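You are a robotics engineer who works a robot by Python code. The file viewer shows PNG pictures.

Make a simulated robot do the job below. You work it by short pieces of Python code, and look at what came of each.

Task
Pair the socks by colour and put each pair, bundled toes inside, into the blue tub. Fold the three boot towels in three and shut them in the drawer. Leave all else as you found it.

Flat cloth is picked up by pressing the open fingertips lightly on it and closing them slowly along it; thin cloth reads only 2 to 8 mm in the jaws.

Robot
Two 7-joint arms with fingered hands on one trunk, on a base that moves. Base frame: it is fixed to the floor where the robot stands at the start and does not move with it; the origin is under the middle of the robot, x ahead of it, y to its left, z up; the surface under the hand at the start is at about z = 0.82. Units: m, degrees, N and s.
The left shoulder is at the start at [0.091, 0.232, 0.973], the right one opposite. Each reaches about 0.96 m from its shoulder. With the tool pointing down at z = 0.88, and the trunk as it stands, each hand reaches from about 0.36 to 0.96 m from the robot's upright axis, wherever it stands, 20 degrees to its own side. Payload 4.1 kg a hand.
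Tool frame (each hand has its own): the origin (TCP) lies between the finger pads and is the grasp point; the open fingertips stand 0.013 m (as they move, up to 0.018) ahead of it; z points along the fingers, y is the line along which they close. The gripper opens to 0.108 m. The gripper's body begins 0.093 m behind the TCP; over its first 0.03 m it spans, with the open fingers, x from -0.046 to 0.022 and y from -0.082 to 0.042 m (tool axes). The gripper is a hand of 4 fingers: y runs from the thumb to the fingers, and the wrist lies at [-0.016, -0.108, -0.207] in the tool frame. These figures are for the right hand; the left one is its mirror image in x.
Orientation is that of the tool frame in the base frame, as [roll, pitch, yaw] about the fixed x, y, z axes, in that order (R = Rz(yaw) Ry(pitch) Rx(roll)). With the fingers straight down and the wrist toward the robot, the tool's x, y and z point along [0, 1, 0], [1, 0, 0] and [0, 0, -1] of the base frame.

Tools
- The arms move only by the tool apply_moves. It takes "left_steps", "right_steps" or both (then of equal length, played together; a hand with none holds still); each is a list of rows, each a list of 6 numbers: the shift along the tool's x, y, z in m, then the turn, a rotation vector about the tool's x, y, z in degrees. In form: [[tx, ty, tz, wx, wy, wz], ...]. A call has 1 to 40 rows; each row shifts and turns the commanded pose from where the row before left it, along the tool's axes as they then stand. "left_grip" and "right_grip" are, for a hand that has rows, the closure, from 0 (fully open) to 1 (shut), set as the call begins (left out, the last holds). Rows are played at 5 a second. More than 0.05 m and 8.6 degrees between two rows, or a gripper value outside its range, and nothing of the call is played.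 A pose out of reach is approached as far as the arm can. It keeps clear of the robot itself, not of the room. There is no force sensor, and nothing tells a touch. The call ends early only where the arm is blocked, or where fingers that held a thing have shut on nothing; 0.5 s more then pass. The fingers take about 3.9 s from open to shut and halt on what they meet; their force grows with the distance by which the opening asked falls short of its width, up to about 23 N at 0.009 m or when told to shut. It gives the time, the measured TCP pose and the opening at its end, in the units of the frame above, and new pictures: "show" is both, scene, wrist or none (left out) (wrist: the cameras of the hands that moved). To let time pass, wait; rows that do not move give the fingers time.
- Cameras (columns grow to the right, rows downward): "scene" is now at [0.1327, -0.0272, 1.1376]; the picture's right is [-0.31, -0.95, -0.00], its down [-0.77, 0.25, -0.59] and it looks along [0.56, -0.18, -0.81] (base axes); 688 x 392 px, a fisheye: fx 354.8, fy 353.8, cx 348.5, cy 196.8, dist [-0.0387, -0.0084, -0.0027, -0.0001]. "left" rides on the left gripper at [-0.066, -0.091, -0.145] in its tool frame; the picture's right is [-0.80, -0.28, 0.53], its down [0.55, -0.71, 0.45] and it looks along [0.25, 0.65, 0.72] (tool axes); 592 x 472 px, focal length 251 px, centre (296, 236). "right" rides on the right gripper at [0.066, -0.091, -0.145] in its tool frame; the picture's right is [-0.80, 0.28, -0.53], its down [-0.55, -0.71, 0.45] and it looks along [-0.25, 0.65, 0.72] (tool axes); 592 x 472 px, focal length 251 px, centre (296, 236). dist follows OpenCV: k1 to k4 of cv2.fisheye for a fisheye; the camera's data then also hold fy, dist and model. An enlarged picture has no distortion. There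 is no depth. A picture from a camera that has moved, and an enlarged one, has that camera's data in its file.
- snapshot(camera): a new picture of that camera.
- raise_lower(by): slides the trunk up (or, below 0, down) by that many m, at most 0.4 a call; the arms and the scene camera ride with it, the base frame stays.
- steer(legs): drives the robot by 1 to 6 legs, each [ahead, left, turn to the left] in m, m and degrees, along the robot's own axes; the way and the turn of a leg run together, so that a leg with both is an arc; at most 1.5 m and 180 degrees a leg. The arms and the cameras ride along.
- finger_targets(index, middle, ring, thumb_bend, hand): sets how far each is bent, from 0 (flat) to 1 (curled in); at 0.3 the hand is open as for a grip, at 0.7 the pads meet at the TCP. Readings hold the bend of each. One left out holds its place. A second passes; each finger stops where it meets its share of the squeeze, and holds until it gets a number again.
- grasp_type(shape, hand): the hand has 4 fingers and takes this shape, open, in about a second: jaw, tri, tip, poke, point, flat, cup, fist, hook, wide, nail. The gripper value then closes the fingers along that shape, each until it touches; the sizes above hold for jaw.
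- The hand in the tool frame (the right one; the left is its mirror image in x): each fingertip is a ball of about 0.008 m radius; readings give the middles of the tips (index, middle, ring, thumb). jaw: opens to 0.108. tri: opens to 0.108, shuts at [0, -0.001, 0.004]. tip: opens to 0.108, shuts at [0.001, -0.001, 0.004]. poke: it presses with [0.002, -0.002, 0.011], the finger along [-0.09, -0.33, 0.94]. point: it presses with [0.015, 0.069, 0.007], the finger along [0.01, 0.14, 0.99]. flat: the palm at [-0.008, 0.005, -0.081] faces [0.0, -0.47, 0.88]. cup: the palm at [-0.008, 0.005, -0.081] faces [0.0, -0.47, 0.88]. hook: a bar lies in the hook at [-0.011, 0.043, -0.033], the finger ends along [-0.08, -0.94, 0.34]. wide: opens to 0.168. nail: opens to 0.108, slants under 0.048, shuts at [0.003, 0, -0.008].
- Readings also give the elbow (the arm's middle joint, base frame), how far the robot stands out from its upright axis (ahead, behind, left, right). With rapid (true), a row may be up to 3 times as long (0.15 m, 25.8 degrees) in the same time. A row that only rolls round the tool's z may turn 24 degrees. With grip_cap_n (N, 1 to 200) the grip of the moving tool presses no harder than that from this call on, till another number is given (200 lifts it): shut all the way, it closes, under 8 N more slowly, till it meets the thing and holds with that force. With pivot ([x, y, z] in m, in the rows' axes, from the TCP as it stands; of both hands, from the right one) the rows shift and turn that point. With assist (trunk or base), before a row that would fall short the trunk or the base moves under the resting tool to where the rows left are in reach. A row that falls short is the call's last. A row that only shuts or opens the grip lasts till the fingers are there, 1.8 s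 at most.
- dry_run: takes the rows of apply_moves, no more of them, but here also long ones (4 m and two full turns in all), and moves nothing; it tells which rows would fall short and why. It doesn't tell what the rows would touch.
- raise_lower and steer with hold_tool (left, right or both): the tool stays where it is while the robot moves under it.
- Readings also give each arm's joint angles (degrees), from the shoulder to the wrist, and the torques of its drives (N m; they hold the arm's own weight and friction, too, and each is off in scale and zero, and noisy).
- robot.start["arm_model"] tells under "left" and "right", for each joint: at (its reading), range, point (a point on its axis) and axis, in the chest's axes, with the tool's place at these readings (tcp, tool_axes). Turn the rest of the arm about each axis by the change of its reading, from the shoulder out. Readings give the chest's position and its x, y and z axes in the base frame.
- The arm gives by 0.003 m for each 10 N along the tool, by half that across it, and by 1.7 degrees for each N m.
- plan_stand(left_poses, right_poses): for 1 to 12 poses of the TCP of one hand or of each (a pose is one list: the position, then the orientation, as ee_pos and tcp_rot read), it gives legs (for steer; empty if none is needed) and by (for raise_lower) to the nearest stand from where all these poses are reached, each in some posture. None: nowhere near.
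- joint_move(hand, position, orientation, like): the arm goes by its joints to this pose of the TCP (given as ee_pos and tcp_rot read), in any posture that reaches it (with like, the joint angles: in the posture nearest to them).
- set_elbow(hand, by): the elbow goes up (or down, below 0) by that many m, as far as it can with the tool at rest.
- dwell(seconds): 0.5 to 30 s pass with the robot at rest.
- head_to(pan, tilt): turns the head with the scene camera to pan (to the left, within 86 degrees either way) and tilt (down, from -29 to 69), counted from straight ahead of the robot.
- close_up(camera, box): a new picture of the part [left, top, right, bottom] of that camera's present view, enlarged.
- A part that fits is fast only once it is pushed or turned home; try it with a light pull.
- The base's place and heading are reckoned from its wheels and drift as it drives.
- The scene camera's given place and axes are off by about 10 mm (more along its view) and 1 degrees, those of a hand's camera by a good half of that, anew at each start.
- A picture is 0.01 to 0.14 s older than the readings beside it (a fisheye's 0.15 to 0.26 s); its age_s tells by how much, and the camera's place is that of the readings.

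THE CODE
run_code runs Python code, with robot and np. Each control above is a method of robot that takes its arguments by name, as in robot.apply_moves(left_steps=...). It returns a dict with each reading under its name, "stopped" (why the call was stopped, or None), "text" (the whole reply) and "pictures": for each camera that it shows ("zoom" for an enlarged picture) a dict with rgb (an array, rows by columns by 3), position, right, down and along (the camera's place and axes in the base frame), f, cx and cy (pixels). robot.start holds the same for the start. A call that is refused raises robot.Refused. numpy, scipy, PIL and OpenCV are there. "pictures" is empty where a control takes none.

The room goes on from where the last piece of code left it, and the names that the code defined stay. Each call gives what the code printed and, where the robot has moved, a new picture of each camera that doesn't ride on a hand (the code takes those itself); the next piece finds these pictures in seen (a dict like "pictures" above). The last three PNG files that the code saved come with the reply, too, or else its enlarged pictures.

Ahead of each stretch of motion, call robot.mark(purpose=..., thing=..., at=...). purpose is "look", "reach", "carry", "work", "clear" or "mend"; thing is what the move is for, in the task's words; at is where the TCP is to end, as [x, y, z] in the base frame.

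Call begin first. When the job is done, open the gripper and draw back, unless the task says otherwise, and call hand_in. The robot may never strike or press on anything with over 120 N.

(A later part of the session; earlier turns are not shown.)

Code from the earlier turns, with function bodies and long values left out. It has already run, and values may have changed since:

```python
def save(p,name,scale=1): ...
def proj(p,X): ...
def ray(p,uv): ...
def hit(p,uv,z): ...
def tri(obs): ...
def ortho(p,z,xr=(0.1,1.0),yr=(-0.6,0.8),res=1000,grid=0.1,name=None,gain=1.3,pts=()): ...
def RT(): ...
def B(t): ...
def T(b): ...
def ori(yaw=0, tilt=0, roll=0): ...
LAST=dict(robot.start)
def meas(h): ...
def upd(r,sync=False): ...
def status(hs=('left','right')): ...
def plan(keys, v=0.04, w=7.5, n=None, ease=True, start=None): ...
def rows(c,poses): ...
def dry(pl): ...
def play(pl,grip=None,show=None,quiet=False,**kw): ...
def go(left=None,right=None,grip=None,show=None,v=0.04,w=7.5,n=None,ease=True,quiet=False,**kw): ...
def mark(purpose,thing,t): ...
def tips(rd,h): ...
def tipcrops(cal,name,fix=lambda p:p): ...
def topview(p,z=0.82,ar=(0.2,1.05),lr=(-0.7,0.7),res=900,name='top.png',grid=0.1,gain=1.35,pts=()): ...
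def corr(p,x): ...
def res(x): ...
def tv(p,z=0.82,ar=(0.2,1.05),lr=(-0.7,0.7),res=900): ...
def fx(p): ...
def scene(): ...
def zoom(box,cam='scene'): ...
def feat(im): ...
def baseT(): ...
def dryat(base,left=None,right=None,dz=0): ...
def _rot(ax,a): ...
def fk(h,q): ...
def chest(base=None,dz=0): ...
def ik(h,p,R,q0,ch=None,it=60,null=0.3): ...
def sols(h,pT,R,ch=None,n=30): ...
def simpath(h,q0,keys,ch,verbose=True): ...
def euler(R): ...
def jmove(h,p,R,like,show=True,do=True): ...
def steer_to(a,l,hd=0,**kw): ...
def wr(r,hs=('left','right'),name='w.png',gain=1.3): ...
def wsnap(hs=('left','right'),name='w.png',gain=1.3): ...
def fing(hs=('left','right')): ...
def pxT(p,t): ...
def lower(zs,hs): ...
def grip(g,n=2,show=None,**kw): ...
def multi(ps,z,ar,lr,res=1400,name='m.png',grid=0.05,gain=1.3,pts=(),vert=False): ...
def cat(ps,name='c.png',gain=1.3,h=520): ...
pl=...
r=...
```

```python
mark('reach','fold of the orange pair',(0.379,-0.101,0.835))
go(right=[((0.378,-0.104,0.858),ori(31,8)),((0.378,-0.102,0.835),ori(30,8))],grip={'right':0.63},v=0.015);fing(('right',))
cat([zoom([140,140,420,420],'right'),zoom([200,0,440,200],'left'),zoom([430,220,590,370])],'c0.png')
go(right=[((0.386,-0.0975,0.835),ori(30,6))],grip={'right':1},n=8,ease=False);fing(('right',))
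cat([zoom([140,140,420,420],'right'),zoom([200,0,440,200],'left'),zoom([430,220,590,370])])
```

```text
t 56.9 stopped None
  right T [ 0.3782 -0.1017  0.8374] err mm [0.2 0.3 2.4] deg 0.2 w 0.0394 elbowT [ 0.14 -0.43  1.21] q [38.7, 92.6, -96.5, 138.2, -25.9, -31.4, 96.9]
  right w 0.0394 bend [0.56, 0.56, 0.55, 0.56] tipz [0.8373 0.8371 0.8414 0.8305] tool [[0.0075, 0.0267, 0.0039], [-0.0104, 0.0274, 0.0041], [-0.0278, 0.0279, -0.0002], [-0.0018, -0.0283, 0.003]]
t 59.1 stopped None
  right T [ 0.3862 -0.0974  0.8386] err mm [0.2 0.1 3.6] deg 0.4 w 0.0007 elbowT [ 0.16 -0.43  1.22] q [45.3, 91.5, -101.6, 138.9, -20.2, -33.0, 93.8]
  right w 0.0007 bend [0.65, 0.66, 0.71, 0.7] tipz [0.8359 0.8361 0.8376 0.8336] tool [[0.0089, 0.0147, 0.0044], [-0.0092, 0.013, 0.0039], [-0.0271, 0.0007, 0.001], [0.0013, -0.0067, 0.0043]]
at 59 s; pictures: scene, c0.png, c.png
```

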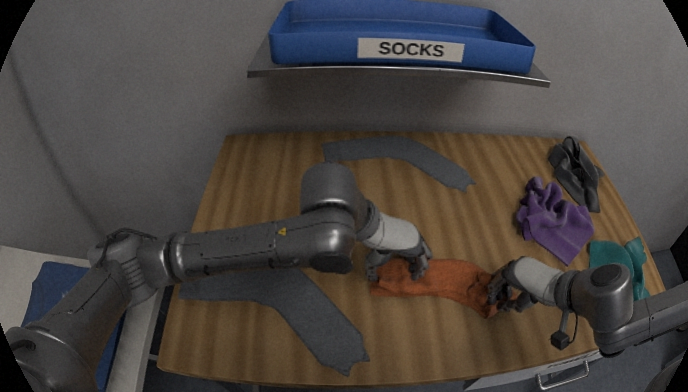

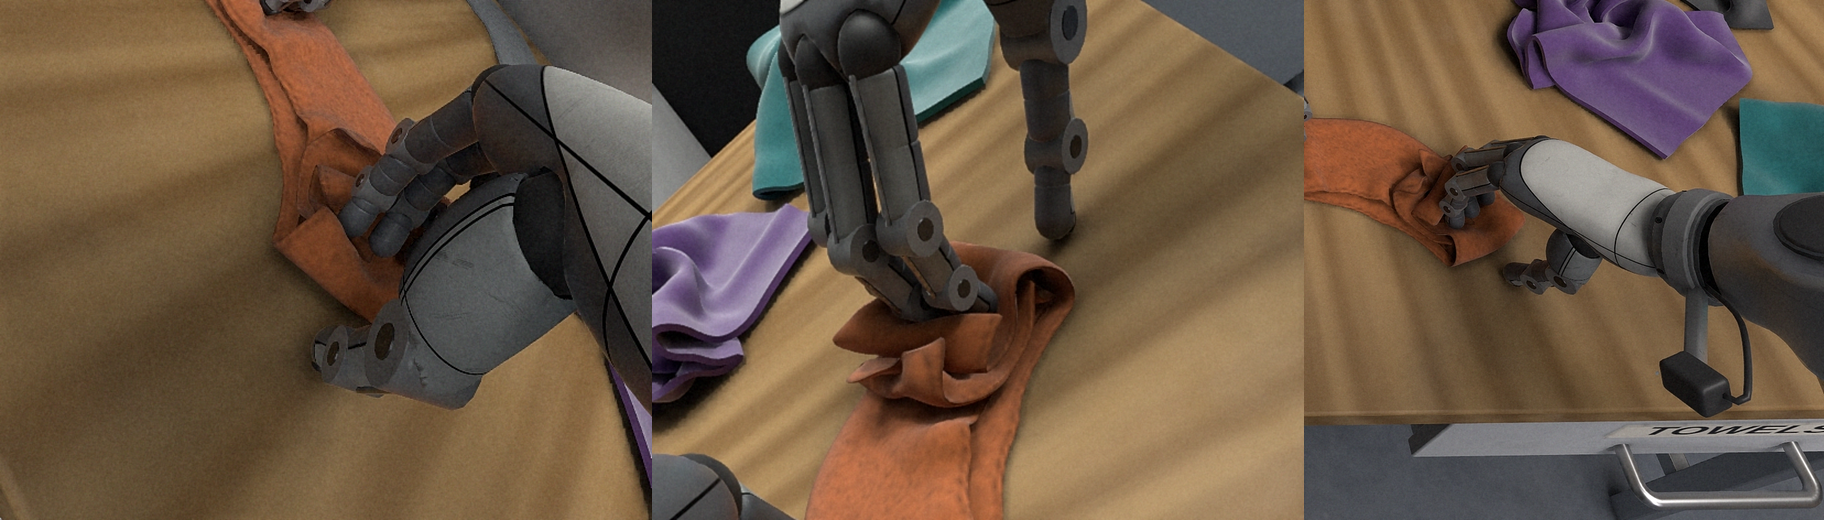

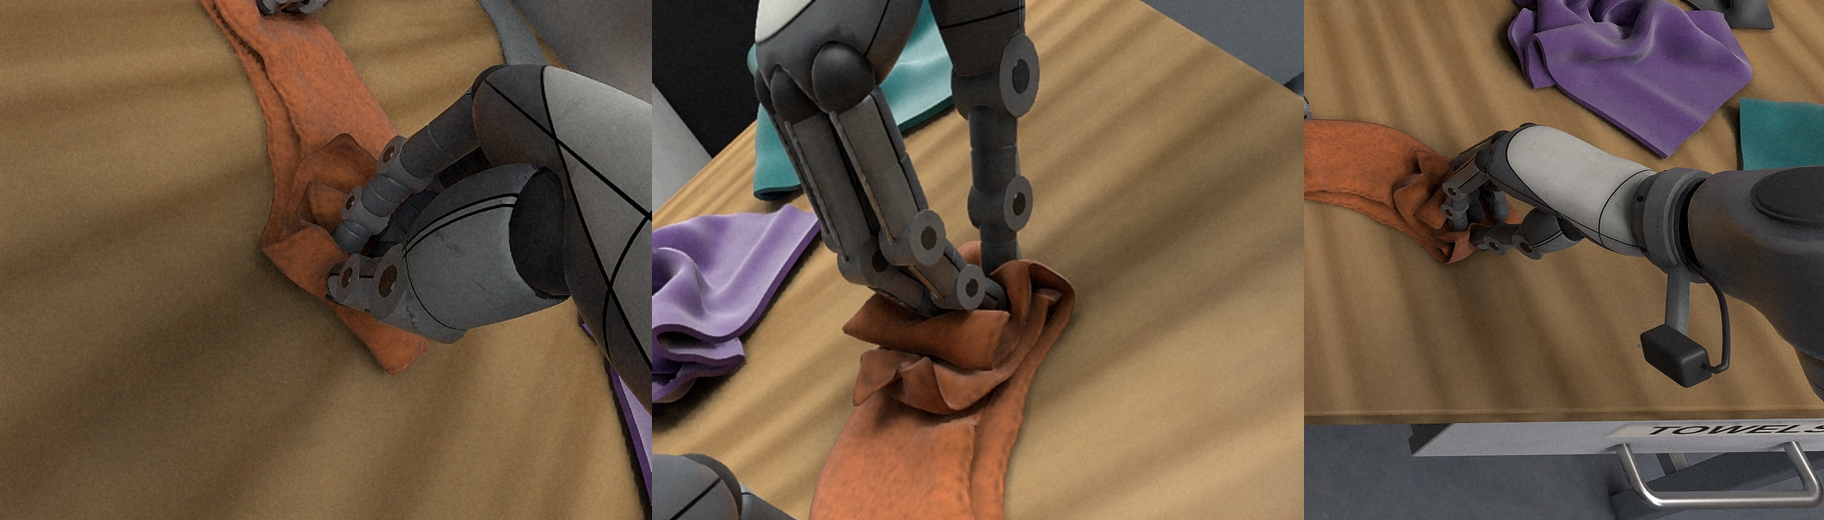

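```python
mark('reach','cuffs of the orange pair',(0.460,0.083,0.833))
go(left=[((0.460,0.096,0.833),ori(-85,6))],n=2);fing(('left',))
go(left=[((0.460,0.082,0.833),ori(-85,6))],grip={'left':1},n=11,ease=False);fing(('left',))
cat([zoom([180,160,440,420],'left'),zoom([160,0,400,200],'right'),zoom([350,220,530,370])],'c0.png')
pl=plan({'right':[((0.398,-0.092,0.875),ori(38,2)),((0.432,-0.07,0.90),ori(55,-3))],'left':[((0.460,0.083,0.84),ori(-85,13)),((0.460,0.084,0.845),ori(-85,20))]},v=0.02)
r=dry(pl)
if 'short' not in r['text']:
    mark('work','roll the orange pair over its toes',(0.46,-0.015,0.855))
    r=play(pl);fing()
    cat([zoom([140,100,440,420],'right'),zoom([200,0,480,300],'left'),zoom([380,220,560,370])])
```

```text
t 60.3 stopped None
  left T [0.4604 0.0963 0.8369] err mm [0.4 0.3 3.9] deg 0.5 w 0.0598 elbowT [0.35 0.55 0.98] q [46.5, 29.9, -63.7, 118.5, 54.3, -59.0, 1.8]
  left w 0.0598 bend [0.48, 0.48, 0.48, 0.48] tipz [0.8368 0.8359 0.8412 0.8301] tool [[-0.009, 0.0363, 0.0037], [0.0097, 0.0371, 0.0048], [0.0267, 0.0378, -0.0004], [0.004, -0.0379, 0.0031]]
t 63.0 stopped None
  left T [0.4604 0.0816 0.837 ] err mm [ 0.4 -0.4  4. ] deg 0.4 w 0.0 elbowT [0.35 0.53 0.98] q [46.9, 28.0, -64.0, 117.1, 53.6, -58.9, 2.5]
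  left w 0.0 bend [0.68, 0.7, 0.71, 0.69] tipz [0.8327 0.834  0.8363 0.8299] tool [[-0.0096, 0.004, 0.0047], [0.0095, 0.0078, 0.0039], [0.0269, 0.0009, 0.0009], [0.0012, -0.0169, 0.0053]]
dry: every row is in reach
left fingertips at the last pose, as now bent (base frame): [[0.403, 0.217, 0.842], [0.425, 0.224, 0.842], [0.437, 0.233, 0.845], [0.407, 0.235, 0.836]]
right fingertips at the last pose, as now bent (base frame): [[0.429, 0.084, 0.895], [0.445, 0.075, 0.896], [0.461, 0.067, 0.9], [0.43, 0.067, 0.897]]
t 67.5 stopped None
  right T [ 0.4325 -0.0709  0.9005] err mm [ 0.5 -0.9  0.5] deg 0.1 w 0.0014 elbowT [ 0.22 -0.4   1.3 ] q [87.5, 87.9, -122.3, 140.9, 39.2, -22.8, 40.6]
  left T [0.4607 0.0833 0.8455] err mm [ 0.7 -0.7  0.5] deg 0.2 w 0.0 elbowT [0.32 0.57 0.96] q [40.0, 31.6, -60.3, 119.2, 56.1, -45.8, -5.2]
  left w 0.0 bend [0.7, 0.71, 0.71, 0.67] tipz [0.8423 0.8417 0.8449 0.837 ] tool [[-0.0103, 0.0021, 0.0042], [0.0119, 0.0027, 0.005], [0.0269, 0.0009, 0.0009], [0.0005, -0.0143, 0.0038]]
  right w 0.0014 bend [0.66, 0.69, 0.7, 0.7] tipz [0.8955 0.8966 0.9001 0.8983] tool [[0.0084, 0.0148, 0.0042], [-0.0104, 0.01, 0.0034], [-0.0265, 0.0069, 0.0], [0.0016, -0.0023, 0.0023]]
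at 68 s; pictures: scene, c0.png, c.png
```

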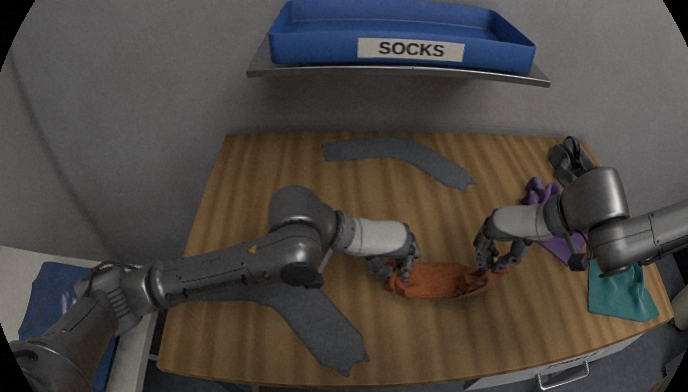

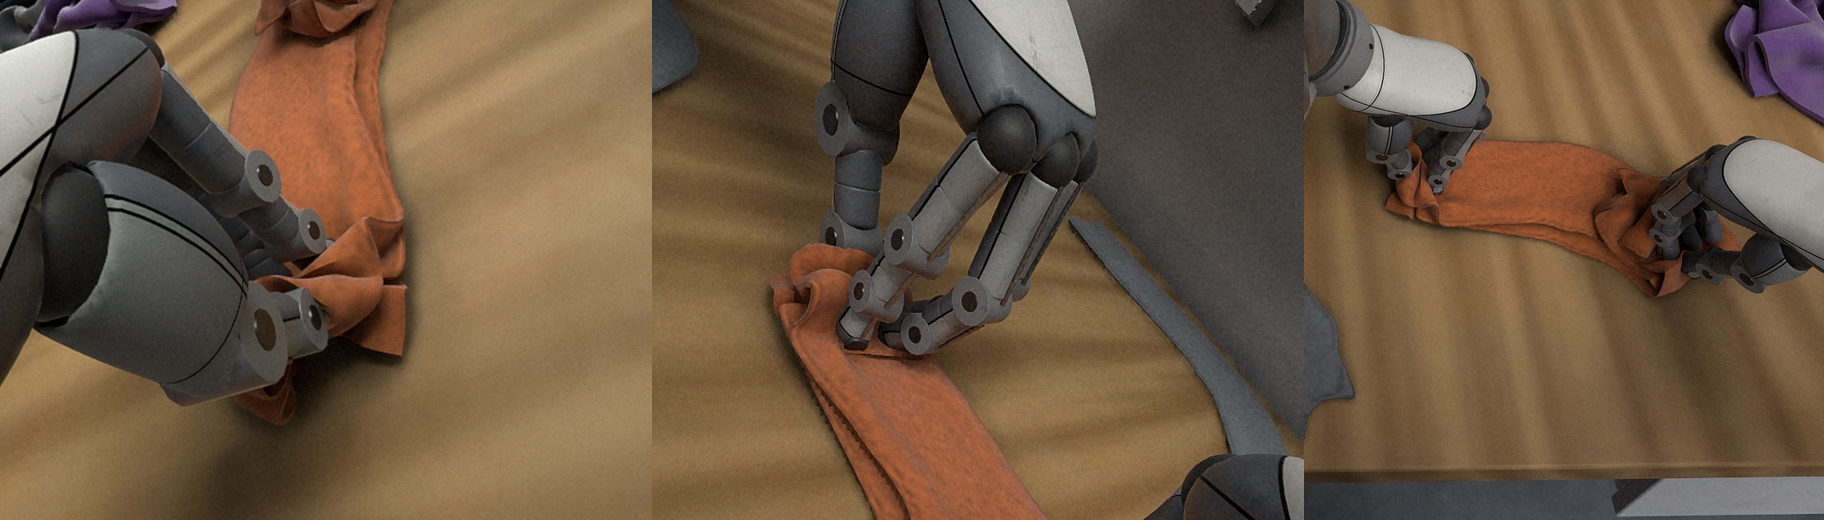

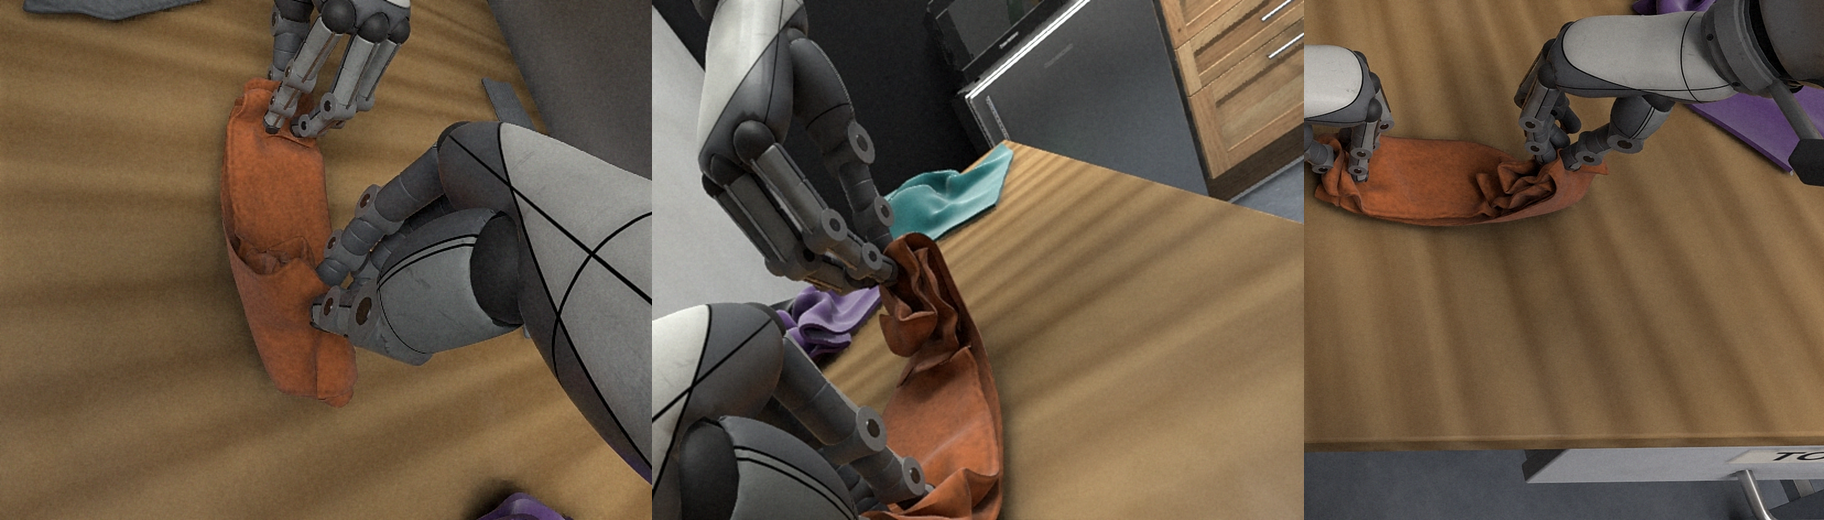

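```python
pl=plan({'right':[((0.452,-0.035,0.888),ori(66,-5)),((0.458,-0.012,0.853),ori(72,-6))]},v=0.018)
r=dry(pl)
if 'short' not in r['text']:
    r=play(pl);fing(('right',))
    cat([zoom([140,100,440,420],'right'),zoom([200,60,480,360],'left'),zoom([380,220,530,340])])
```

```text
dry: every row is in reach
right fingertips at the last pose, as now bent (base frame): [[0.431, 0.145, 0.847], [0.449, 0.141, 0.849], [0.466, 0.139, 0.852], [0.437, 0.13, 0.851]]
t 69.5 stopped None
  right T [ 0.4584 -0.0125  0.8533] err mm [ 0.4 -0.5  0.3] deg 0.1 w 0.001 elbowT [ 0.33 -0.33  1.29] q [91.2, 70.1, -126.9, 131.6, 46.6, -16.8, 29.4]
  right w 0.001 bend [0.66, 0.69, 0.7, 0.7] tipz [0.8476 0.8489 0.8525 0.8517] tool [[0.0084, 0.0148, 0.0042], [-0.0104, 0.01, 0.0034], [-0.0265, 0.0069, 0.0], [0.0021, -0.0011, 0.0017]]
at 70 s; pictures: scene, c.png
```

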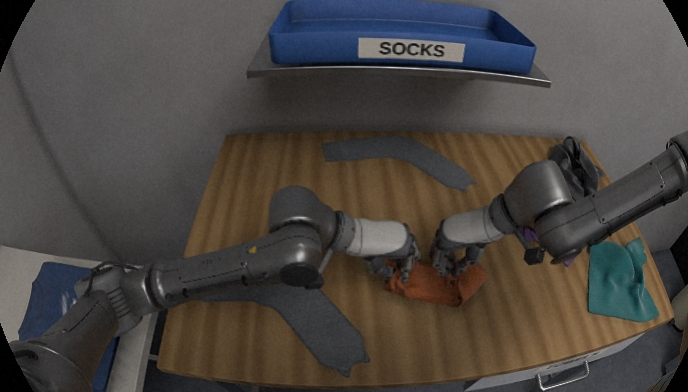

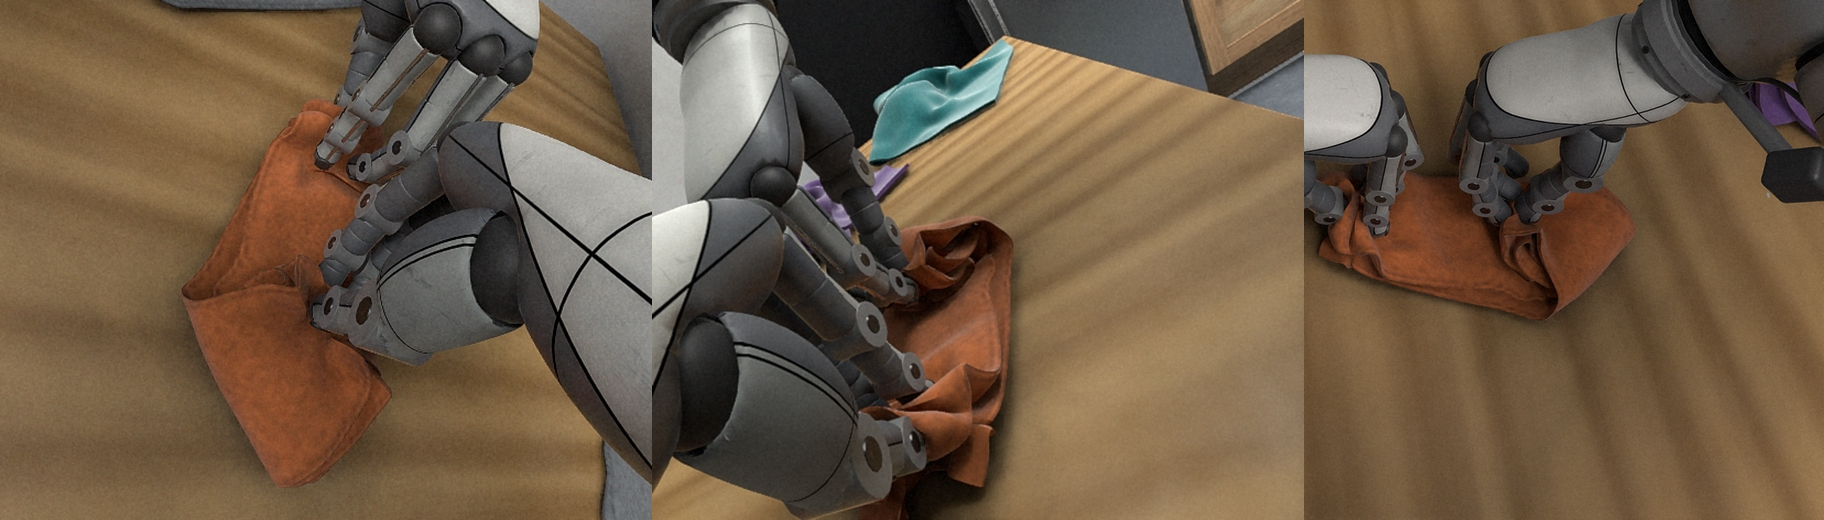

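```python
mark('clear','orange pair',(0.46,-0.15,0.93))
grip({'right':0.72},n=1)
pl=plan({'right':[((0.458,-0.015,0.895),ori(70,-4)),((0.47,-0.16,0.94),ori(55,0))]},v=0.03)
r=dry(pl)
if 'short' not in r['text']:
    r=play(pl,grip={'right':0.45},show='wrist')
    cat([zoom([100,60,400,360],'right'),zoom([200,60,480,360],'left'),zoom([380,220,530,340])])
    multi([fx(zoom([370,220,530,350])),r['pictures']['right'],robot.snapshot(camera='left')['pictures']['left']],0.835,(0.34,0.56),(-0.14,0.14),2000)
```

```text
t 70.8 stopped None
  right T [ 0.4584 -0.0124  0.8534] err mm [ 0.4 -0.4  0.4] deg 0.3 w 0.0306 elbowT [ 0.33 -0.33  1.29] q [91.2, 70.2, -126.8, 131.6, 46.6, -16.7, 29.4]
dry: every row is in reach
right fingertips at the last pose, as now bent (base frame): [[0.495, 0.02, 0.936], [0.513, 0.014, 0.936], [0.53, 0.009, 0.94], [0.491, -0.027, 0.937]]
t 73.0 stopped None
  right T [ 0.4705 -0.1603  0.9399] err mm [ 0.5 -0.3 -0.1] deg 0.3 w 0.0578 elbowT [ 0.17 -0.41  1.33] q [99.2, 97.3, -122.1, 133.0, 94.7, -21.6, -11.6]
at 73 s; pictures: scene, c.png, m.png
```

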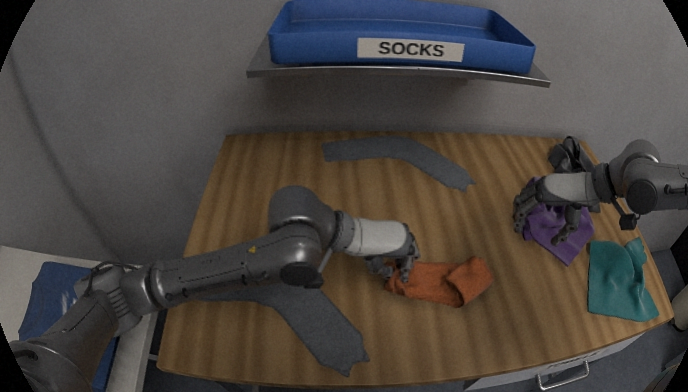

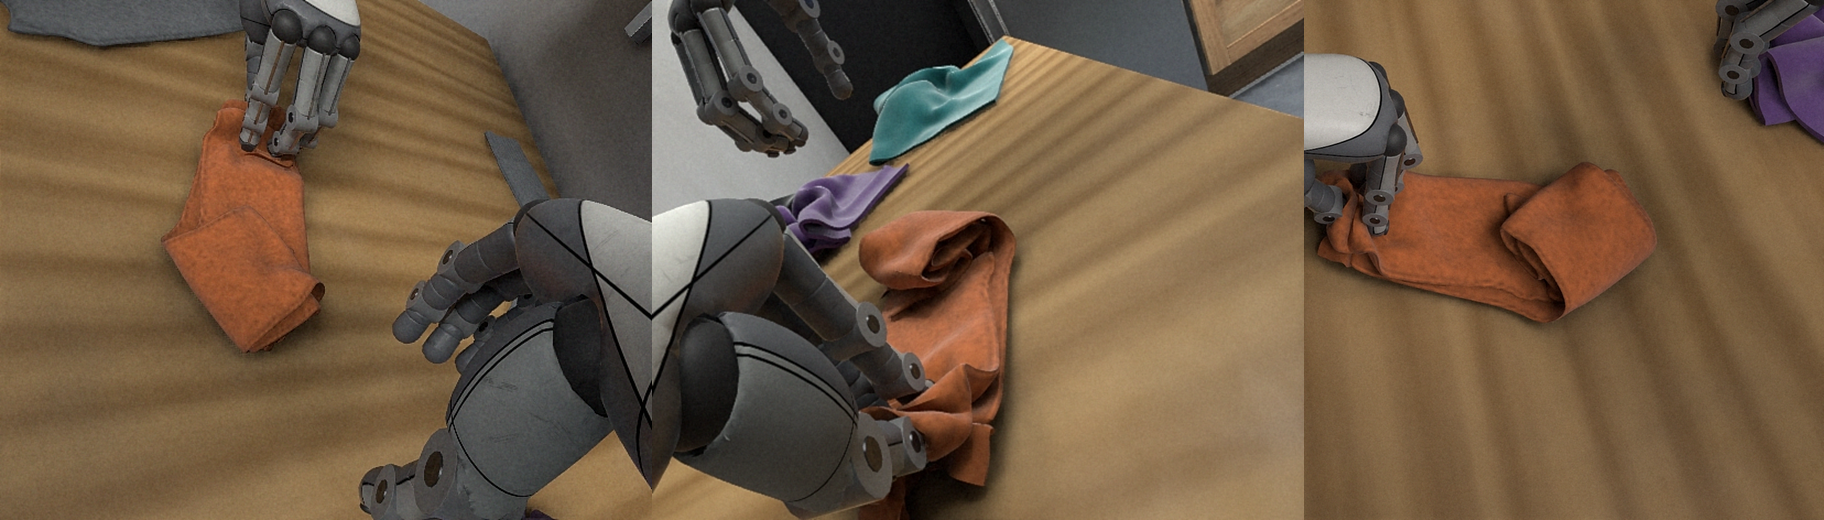

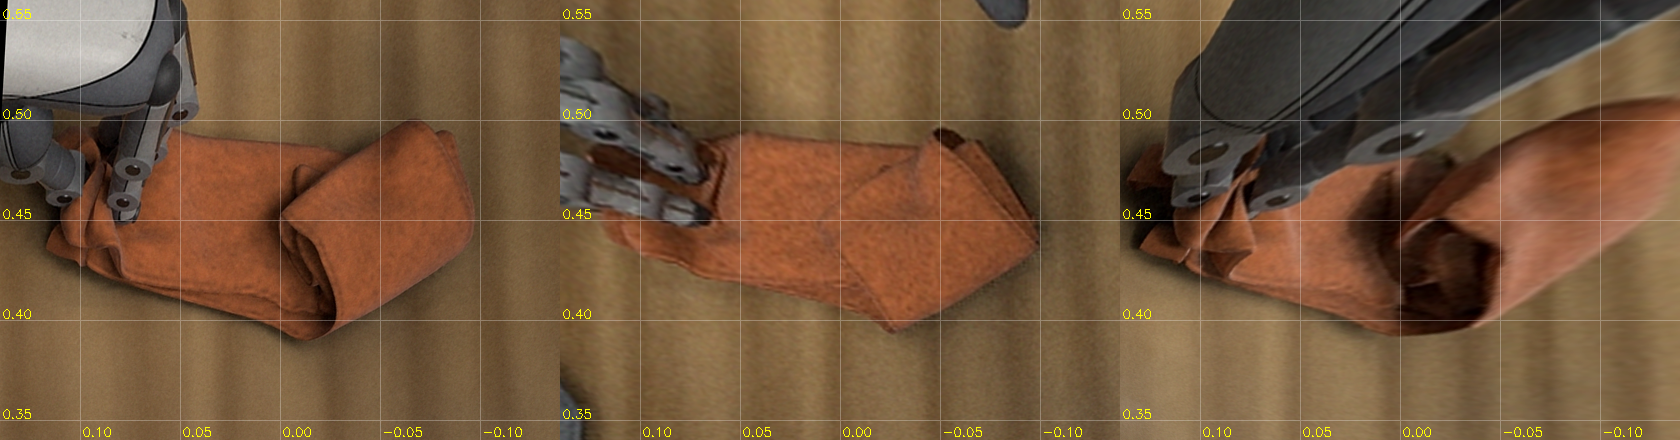

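```python
pl=plan({'left':[((0.458,0.058,0.878),ori(-88,10)),((0.453,0.005,0.895),ori(-92,-4)),((0.448,-0.045,0.868),ori(-96,-18))]},v=0.02)
r=dry(pl)
if 'short' not in r['text']:
    mark('work','fold the orange cuffs over the roll',(0.448,-0.045,0.868))
    r=play(pl,show='wrist');fing(('left',))
    cat([zoom([100,60,400,360],'right'),zoom([180,140,460,420],'left'),zoom([380,220,530,340])])
```

```text
dry: every row is in reach
left fingertips at the last pose, as now bent (base frame): [[0.431, 0.094, 0.864], [0.452, 0.098, 0.863], [0.467, 0.102, 0.867], [0.437, 0.111, 0.869]]
t 75.3 stopped None
  left T [ 0.449  -0.0451  0.8685] err mm [ 1.  -0.1  0.5] deg 0.2 w 0.0 elbowT [0.42 0.33 1.08] q [72.4, 4.0, -71.9, 92.9, 68.5, -76.2, 2.9]
  left w 0.0 bend [0.7, 0.71, 0.71, 0.67] tipz [0.8639 0.8644 0.8674 0.8693] tool [[-0.0088, 0.001, 0.0045], [0.0123, 0.0004, 0.0042], [0.0269, 0.0009, 0.0009], [0.0005, -0.0143, 0.0038]]
at 75 s; pictures: scene, c.png
```

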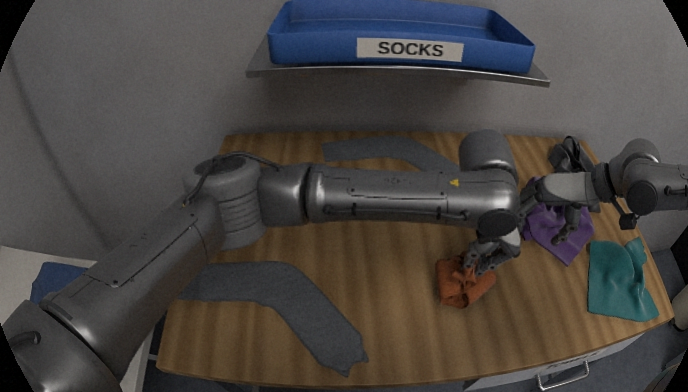

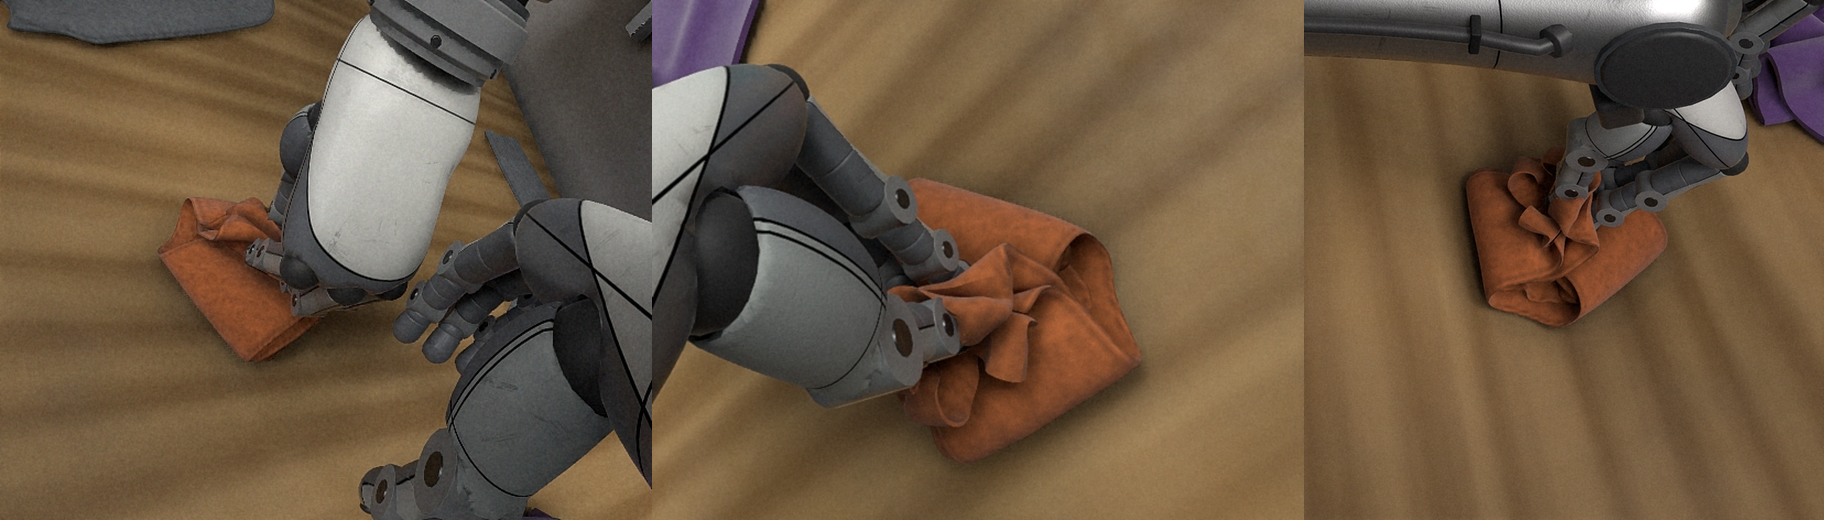

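```python
mark('clear','orange pair',(0.55,-0.23,0.945))
go(right=[((0.55,-0.23,0.945),ori(45,0))],v=0.035)
mark('work','smooth the orange cuffs over the roll',(0.445,-0.09,0.872))
r=go(left=[((0.447,-0.06,0.866),ori(-97,-12)),((0.445,-0.092,0.866),ori(-98,-4))],grip={'left':0.55},n=9,ease=False);fing(('left',))
cat([zoom([60,60,360,360],'right'),zoom([180,180,460,460],'left'),zoom([380,220,530,340])])
```

```text
t 76.8 stopped None
  right T [ 0.5508 -0.2299  0.9446] err mm [ 0.8  0.1 -0.4] deg 0.2 w 0.0578 elbowT [ 0.2  -0.4   1.33] q [95.8, 92.9, -115.7, 115.7, 111.3, -24.8, -20.9]
t 79.1 stopped None
  left T [ 0.4455 -0.0927  0.8663] err mm [ 0.5 -0.7  0.3] deg 0.1 w 0.049 elbowT [0.41 0.34 1.05] q [67.3, 2.9, -69.2, 91.7, 65.5, -65.1, -2.4]
  left w 0.049 bend [0.52, 0.52, 0.52, 0.52] tipz [0.86   0.8606 0.8636 0.8658] tool [[-0.0088, 0.0319, 0.0041], [0.0098, 0.0324, 0.0035], [0.0266, 0.032, 0.0005], [0.0035, -0.0328, 0.0028]]
at 79 s; pictures: scene, c.png
```

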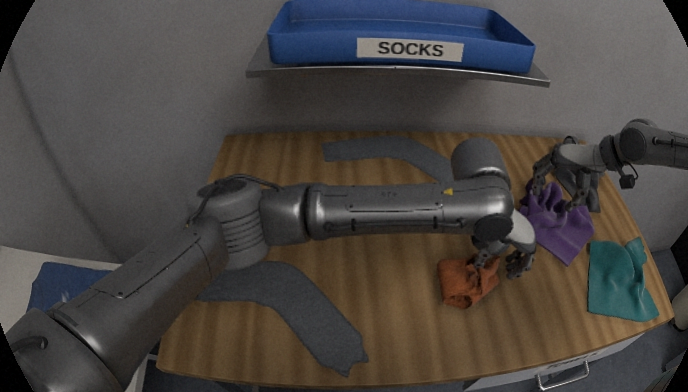

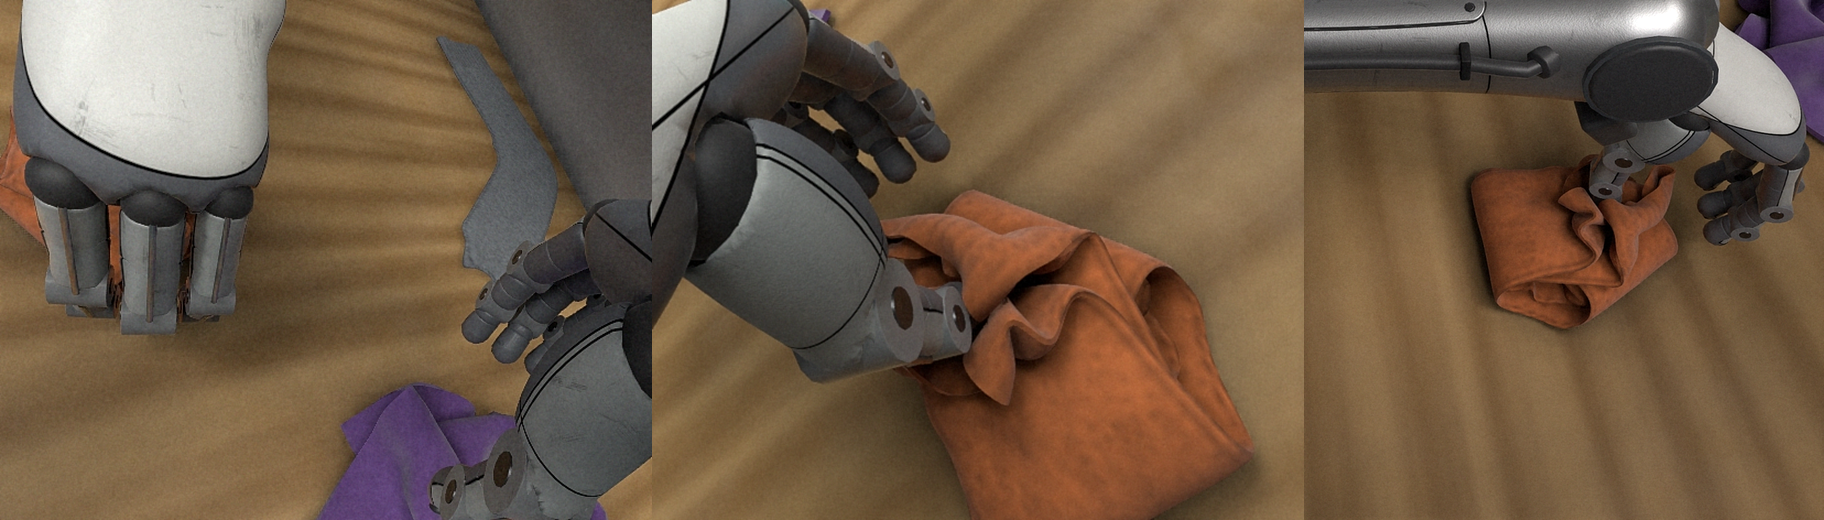

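```python
go(left=[((0.444,-0.115,0.864),ori(-98,0))],n=3,quiet=True)
mark('reach','orange bundle',(0.447,-0.04,0.838))
r=go(left=[((0.444,-0.115,0.895),ori(-98,0)),((0.445,-0.07,0.905),ori(-100,0)),((0.447,-0.04,0.885),ori(-102,0))],grip={'left':0},v=0.015,show='wrist');fing(('left',))
cat([zoom([60,60,360,360],'right'),zoom([180,140,460,420],'left'),zoom([380,220,530,340])])
multi([fx(zoom([370,220,530,350])),r['pictures']['left']],0.835,(0.34,0.56),(-0.16,0.12),2000,pts=[T(x) for x in tips(LAST,'left')])
```

```text
t 82.7 stopped None
  left T [ 0.4475 -0.0409  0.8852] err mm [ 0.5 -0.9  0.2] deg 0.1 w 0.1034 elbowT [0.42 0.4  1.04] q [64.2, 11.3, -65.8, 101.4, 69.8, -65.3, -7.7]
  left w 0.1034 bend [0.3, 0.3, 0.3, 0.33] tipz [0.8806 0.8819 0.8852 0.8828] tool [[-0.009, 0.061, 0.0046], [0.0098, 0.0616, 0.0033], [0.0275, 0.062, 0.0], [0.0064, -0.0608, 0.0024]]
at 83 s; pictures: scene, c.png, m.png
```

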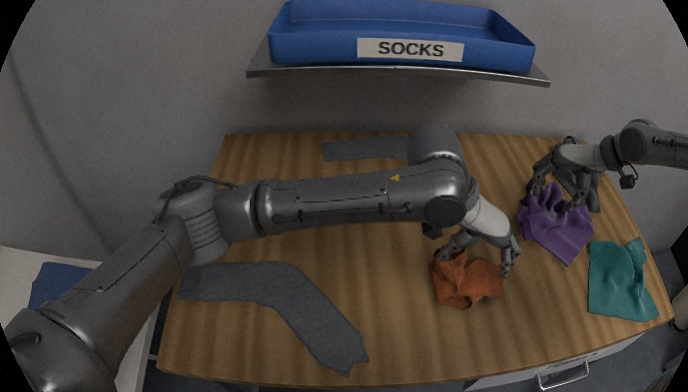

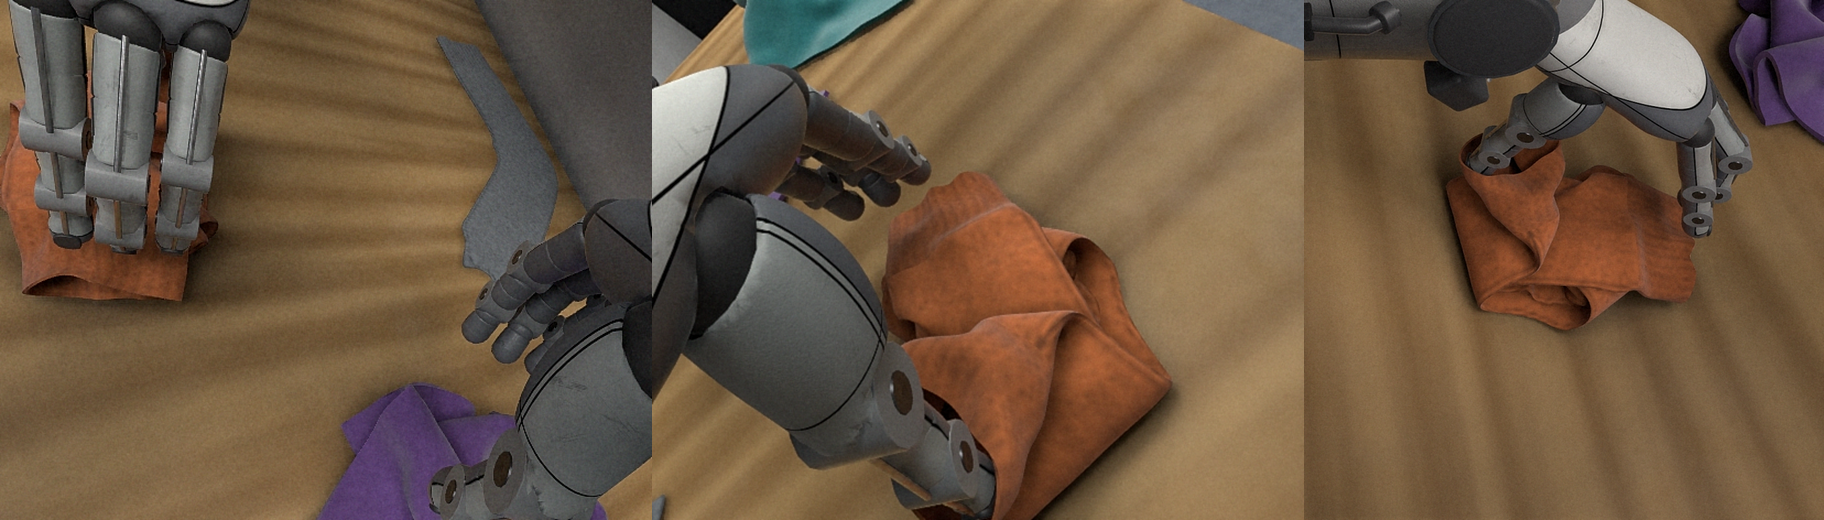

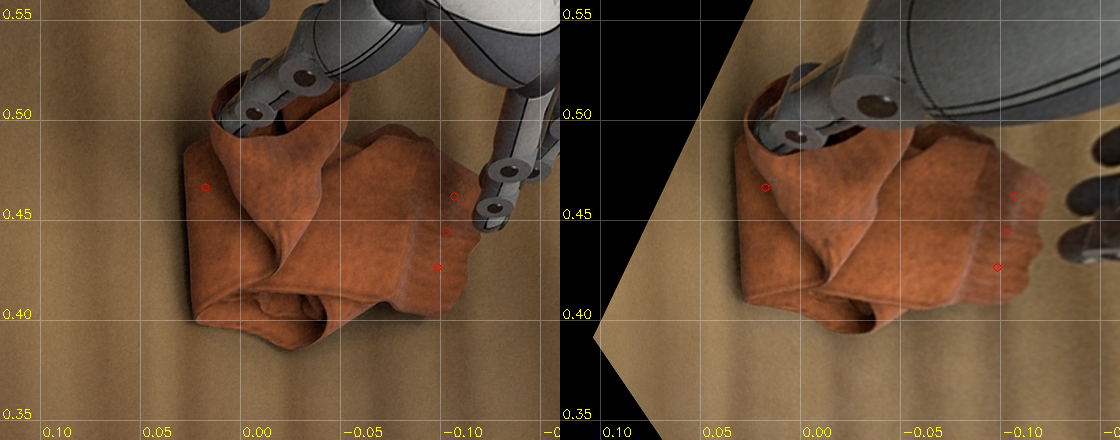

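```python
pl=plan({'left':[((0.443,-0.10,0.885),ori(-98,0)),((0.44,-0.16,0.876),ori(-95,0))]},v=0.015)
r=dry(pl)
if 'short' not in r['text']:
    mark('mend','orange cuff caught on the thumb',(0.44,-0.16,0.876))
    r=play(pl,grip={'left':0.5},show='wrist');fing(('left',))
    cat([zoom([180,190,460,470],'left'),zoom([400,220,550,340])])
```

```text
dry: every row is in reach
left fingertips at the last pose, as now bent (base frame): [[0.474, -0.076, 0.872], [0.493, -0.073, 0.872], [0.51, -0.069, 0.876], [0.462, 0.046, 0.874]]
t 85.1 stopped None
  left T [ 0.4411 -0.1606  0.8764] err mm [ 1.1 -0.6  0.4] deg 0.2 w 0.0541 elbowT [0.41 0.29 1.08] q [74.2, -2.9, -73.7, 83.0, 67.2, -55.0, 2.8]
  left w 0.0541 bend [0.5, 0.5, 0.5, 0.5] tipz [0.8725 0.8731 0.8771 0.8727] tool [[-0.0089, 0.034, 0.0038], [0.0102, 0.0352, 0.0033], [0.0278, 0.0353, -0.0007], [0.0031, -0.0347, 0.0038]]
at 85 s; pictures: scene, c.png
```

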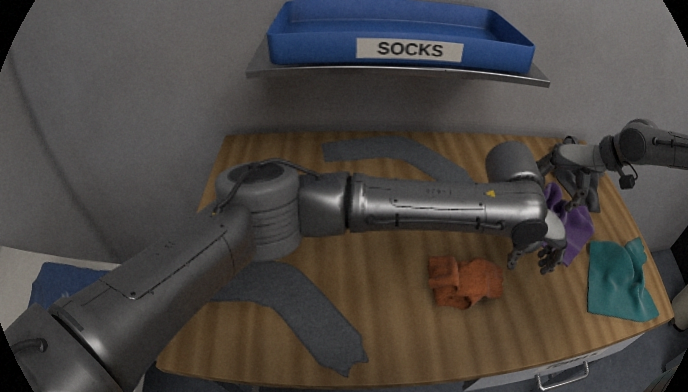

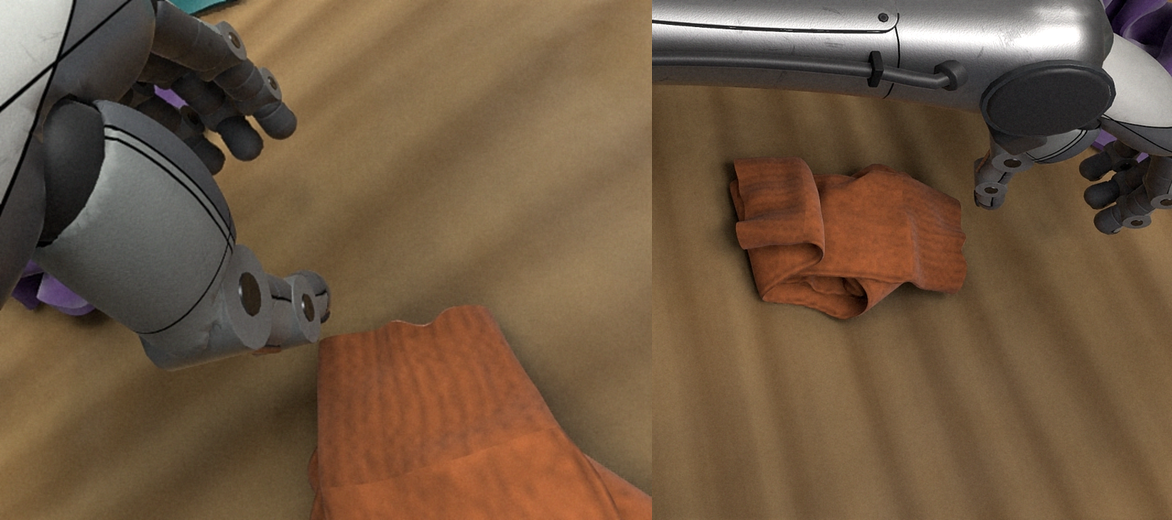

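```python
pl=plan({'left':[((0.443,-0.14,0.912),ori(-95,0)),((0.452,-0.02,0.92),ori(-92,0)),((0.455,0.022,0.90),ori(-90,0))]},v=0.035)
mark('mend','outer orange cuff',(0.455,0.022,0.865))
r=play(pl,grip={'left':0.62},show='wrist');fing(('left',))
zs=fx(zoom([390,220,540,340]));zl=zoom([220,120,480,380],'left');zr=zoom([20,80,280,340],'right')
cat([zr,zl,zs])
multi([zs,r['pictures']['left'],zr],0.858,(0.34,0.56),(-0.16,0.12),2000,pts=[T(x) for x in tips(LAST,'left')])
```

```text
t 87.1 stopped None
  left T [0.4559 0.0221 0.9001] err mm [0.9 0.1 0.1] deg 0.1 w 0.0418 elbowT [0.43 0.47 1.08] q [67.6, 24.2, -72.6, 113.8, 64.1, -57.9, 11.4]
  left w 0.0418 bend [0.55, 0.55, 0.55, 0.54] tipz [0.8973 0.8965 0.9001 0.8969] tool [[-0.0092, 0.028, 0.0028], [0.0101, 0.0291, 0.0037], [0.0275, 0.0292, 0.0001], [0.0022, -0.0274, 0.0032]]
at 87 s; pictures: scene, c.png, m.png
```

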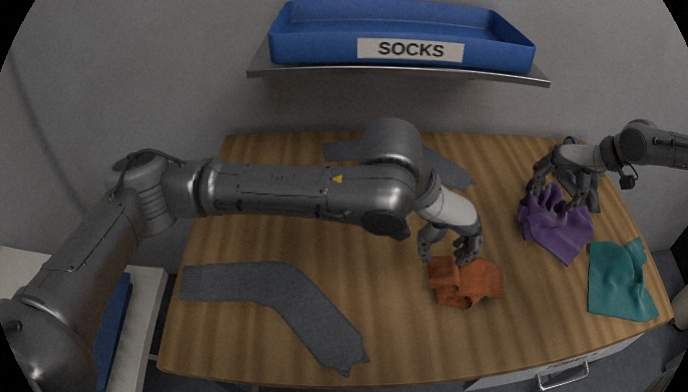

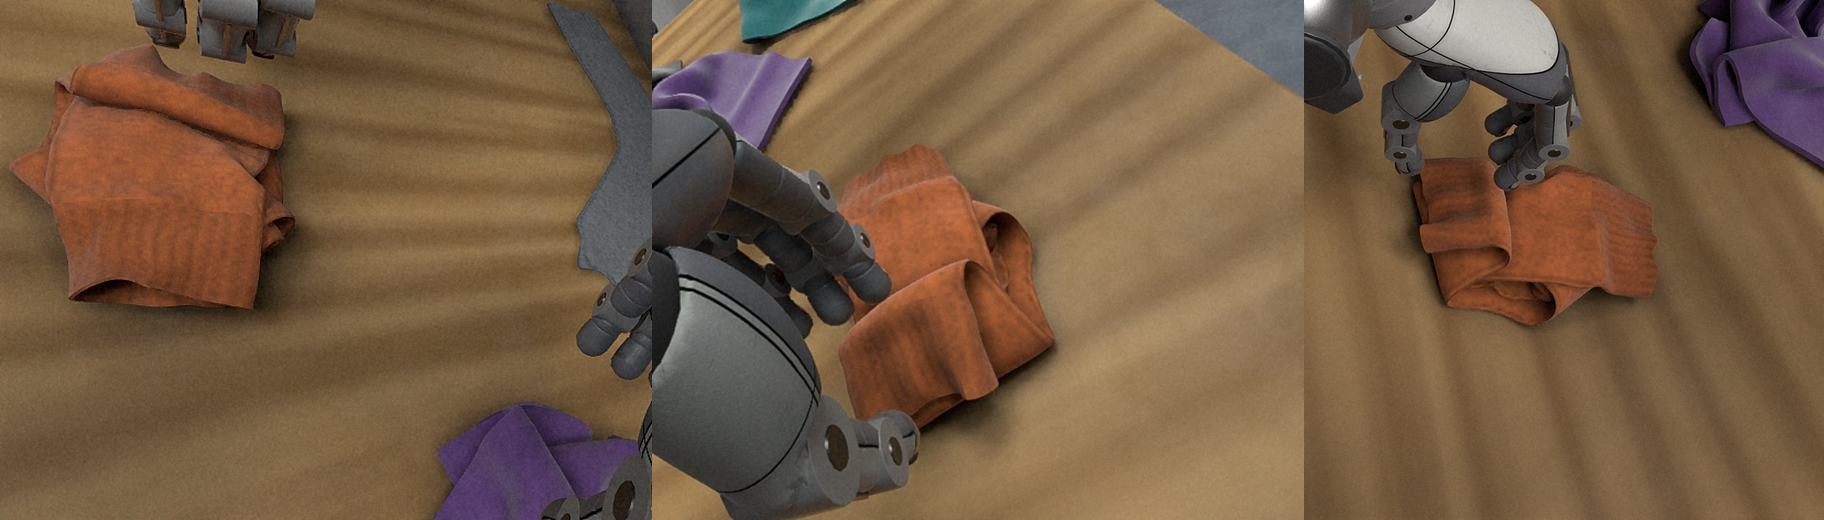

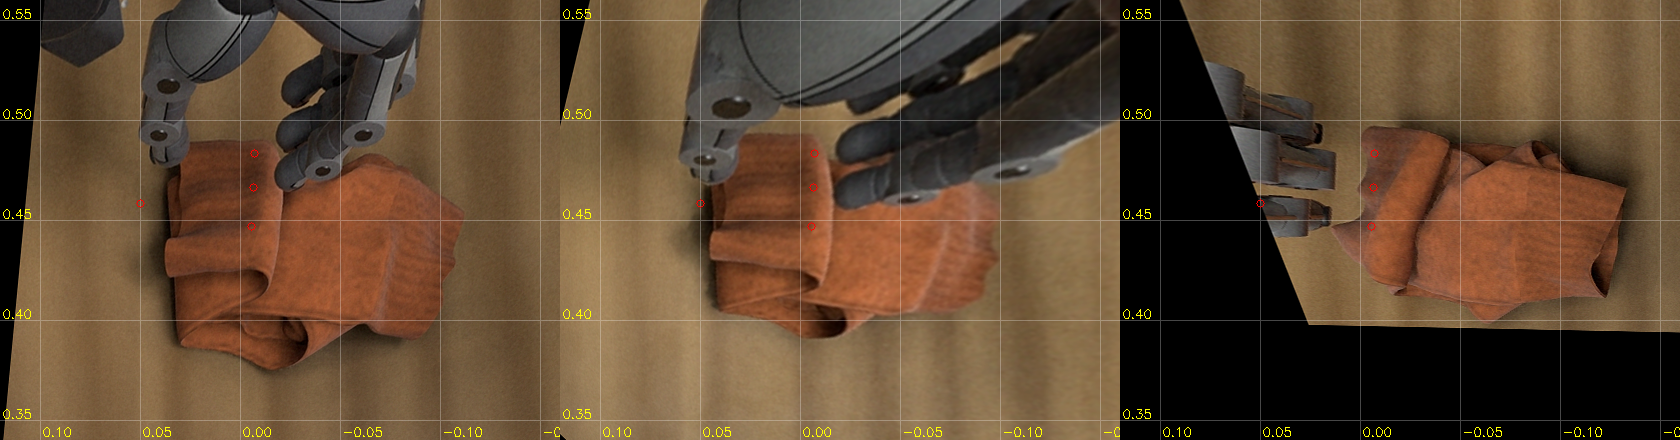

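```python
go(left=[((0.452,0.024,0.848),ori(-90,10))],v=0.02,quiet=True)
go(left=[((0.452,0.008,0.849),ori(-90,6))],grip={'left':1},n=8,ease=False);fing(('left',))
cat([zoom([20,80,280,340],'right'),zoom([200,140,460,400],'left'),zoom([390,220,540,340])],'c0.png')
go(left=[((0.451,-0.008,0.875),ori(-90,2)),((0.449,-0.04,0.885),ori(-90,-5))],v=0.015);fing(('left',))
cat([zoom([20,80,280,340],'right'),zoom([200,170,480,450],'left'),zoom([390,220,540,340])])
```

```text
t 90.7 stopped None
  left T [0.4529 0.0072 0.8494] err mm [ 0.9 -0.8  0.4] deg 0.4 w 0.0 elbowT [0.41 0.48 1.03] q [60.2, 22.5, -74.4, 110.4, 57.9, -50.3, 7.5]
  left w 0.0 bend [0.7, 0.7, 0.71, 0.7] tipz [0.8445 0.8439 0.8495 0.843 ] tool [[-0.0098, 0.0024, 0.0052], [0.0088, 0.0028, 0.0058], [0.0277, 0.0013, -0.0001], [-0.0003, -0.0126, 0.0051]]
t 94.0 stopped None
  left T [ 0.4493 -0.04    0.8856] err mm [ 0.3 -0.   0.6] deg 0.3 w 0.0 elbowT [0.43 0.39 1.09] q [71.6, 13.1, -74.5, 103.2, 64.6, -61.6, 12.9]
  left w 0.0 bend [0.7, 0.7, 0.72, 0.7] tipz [0.8815 0.8794 0.8855 0.8826] tool [[-0.0082, 0.0028, 0.0039], [0.008, 0.0028, 0.0059], [0.0268, -0.0001, 0.0], [-0.0011, -0.0106, 0.0039]]
at 96 s; pictures: scene, c0.png, c.png
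```

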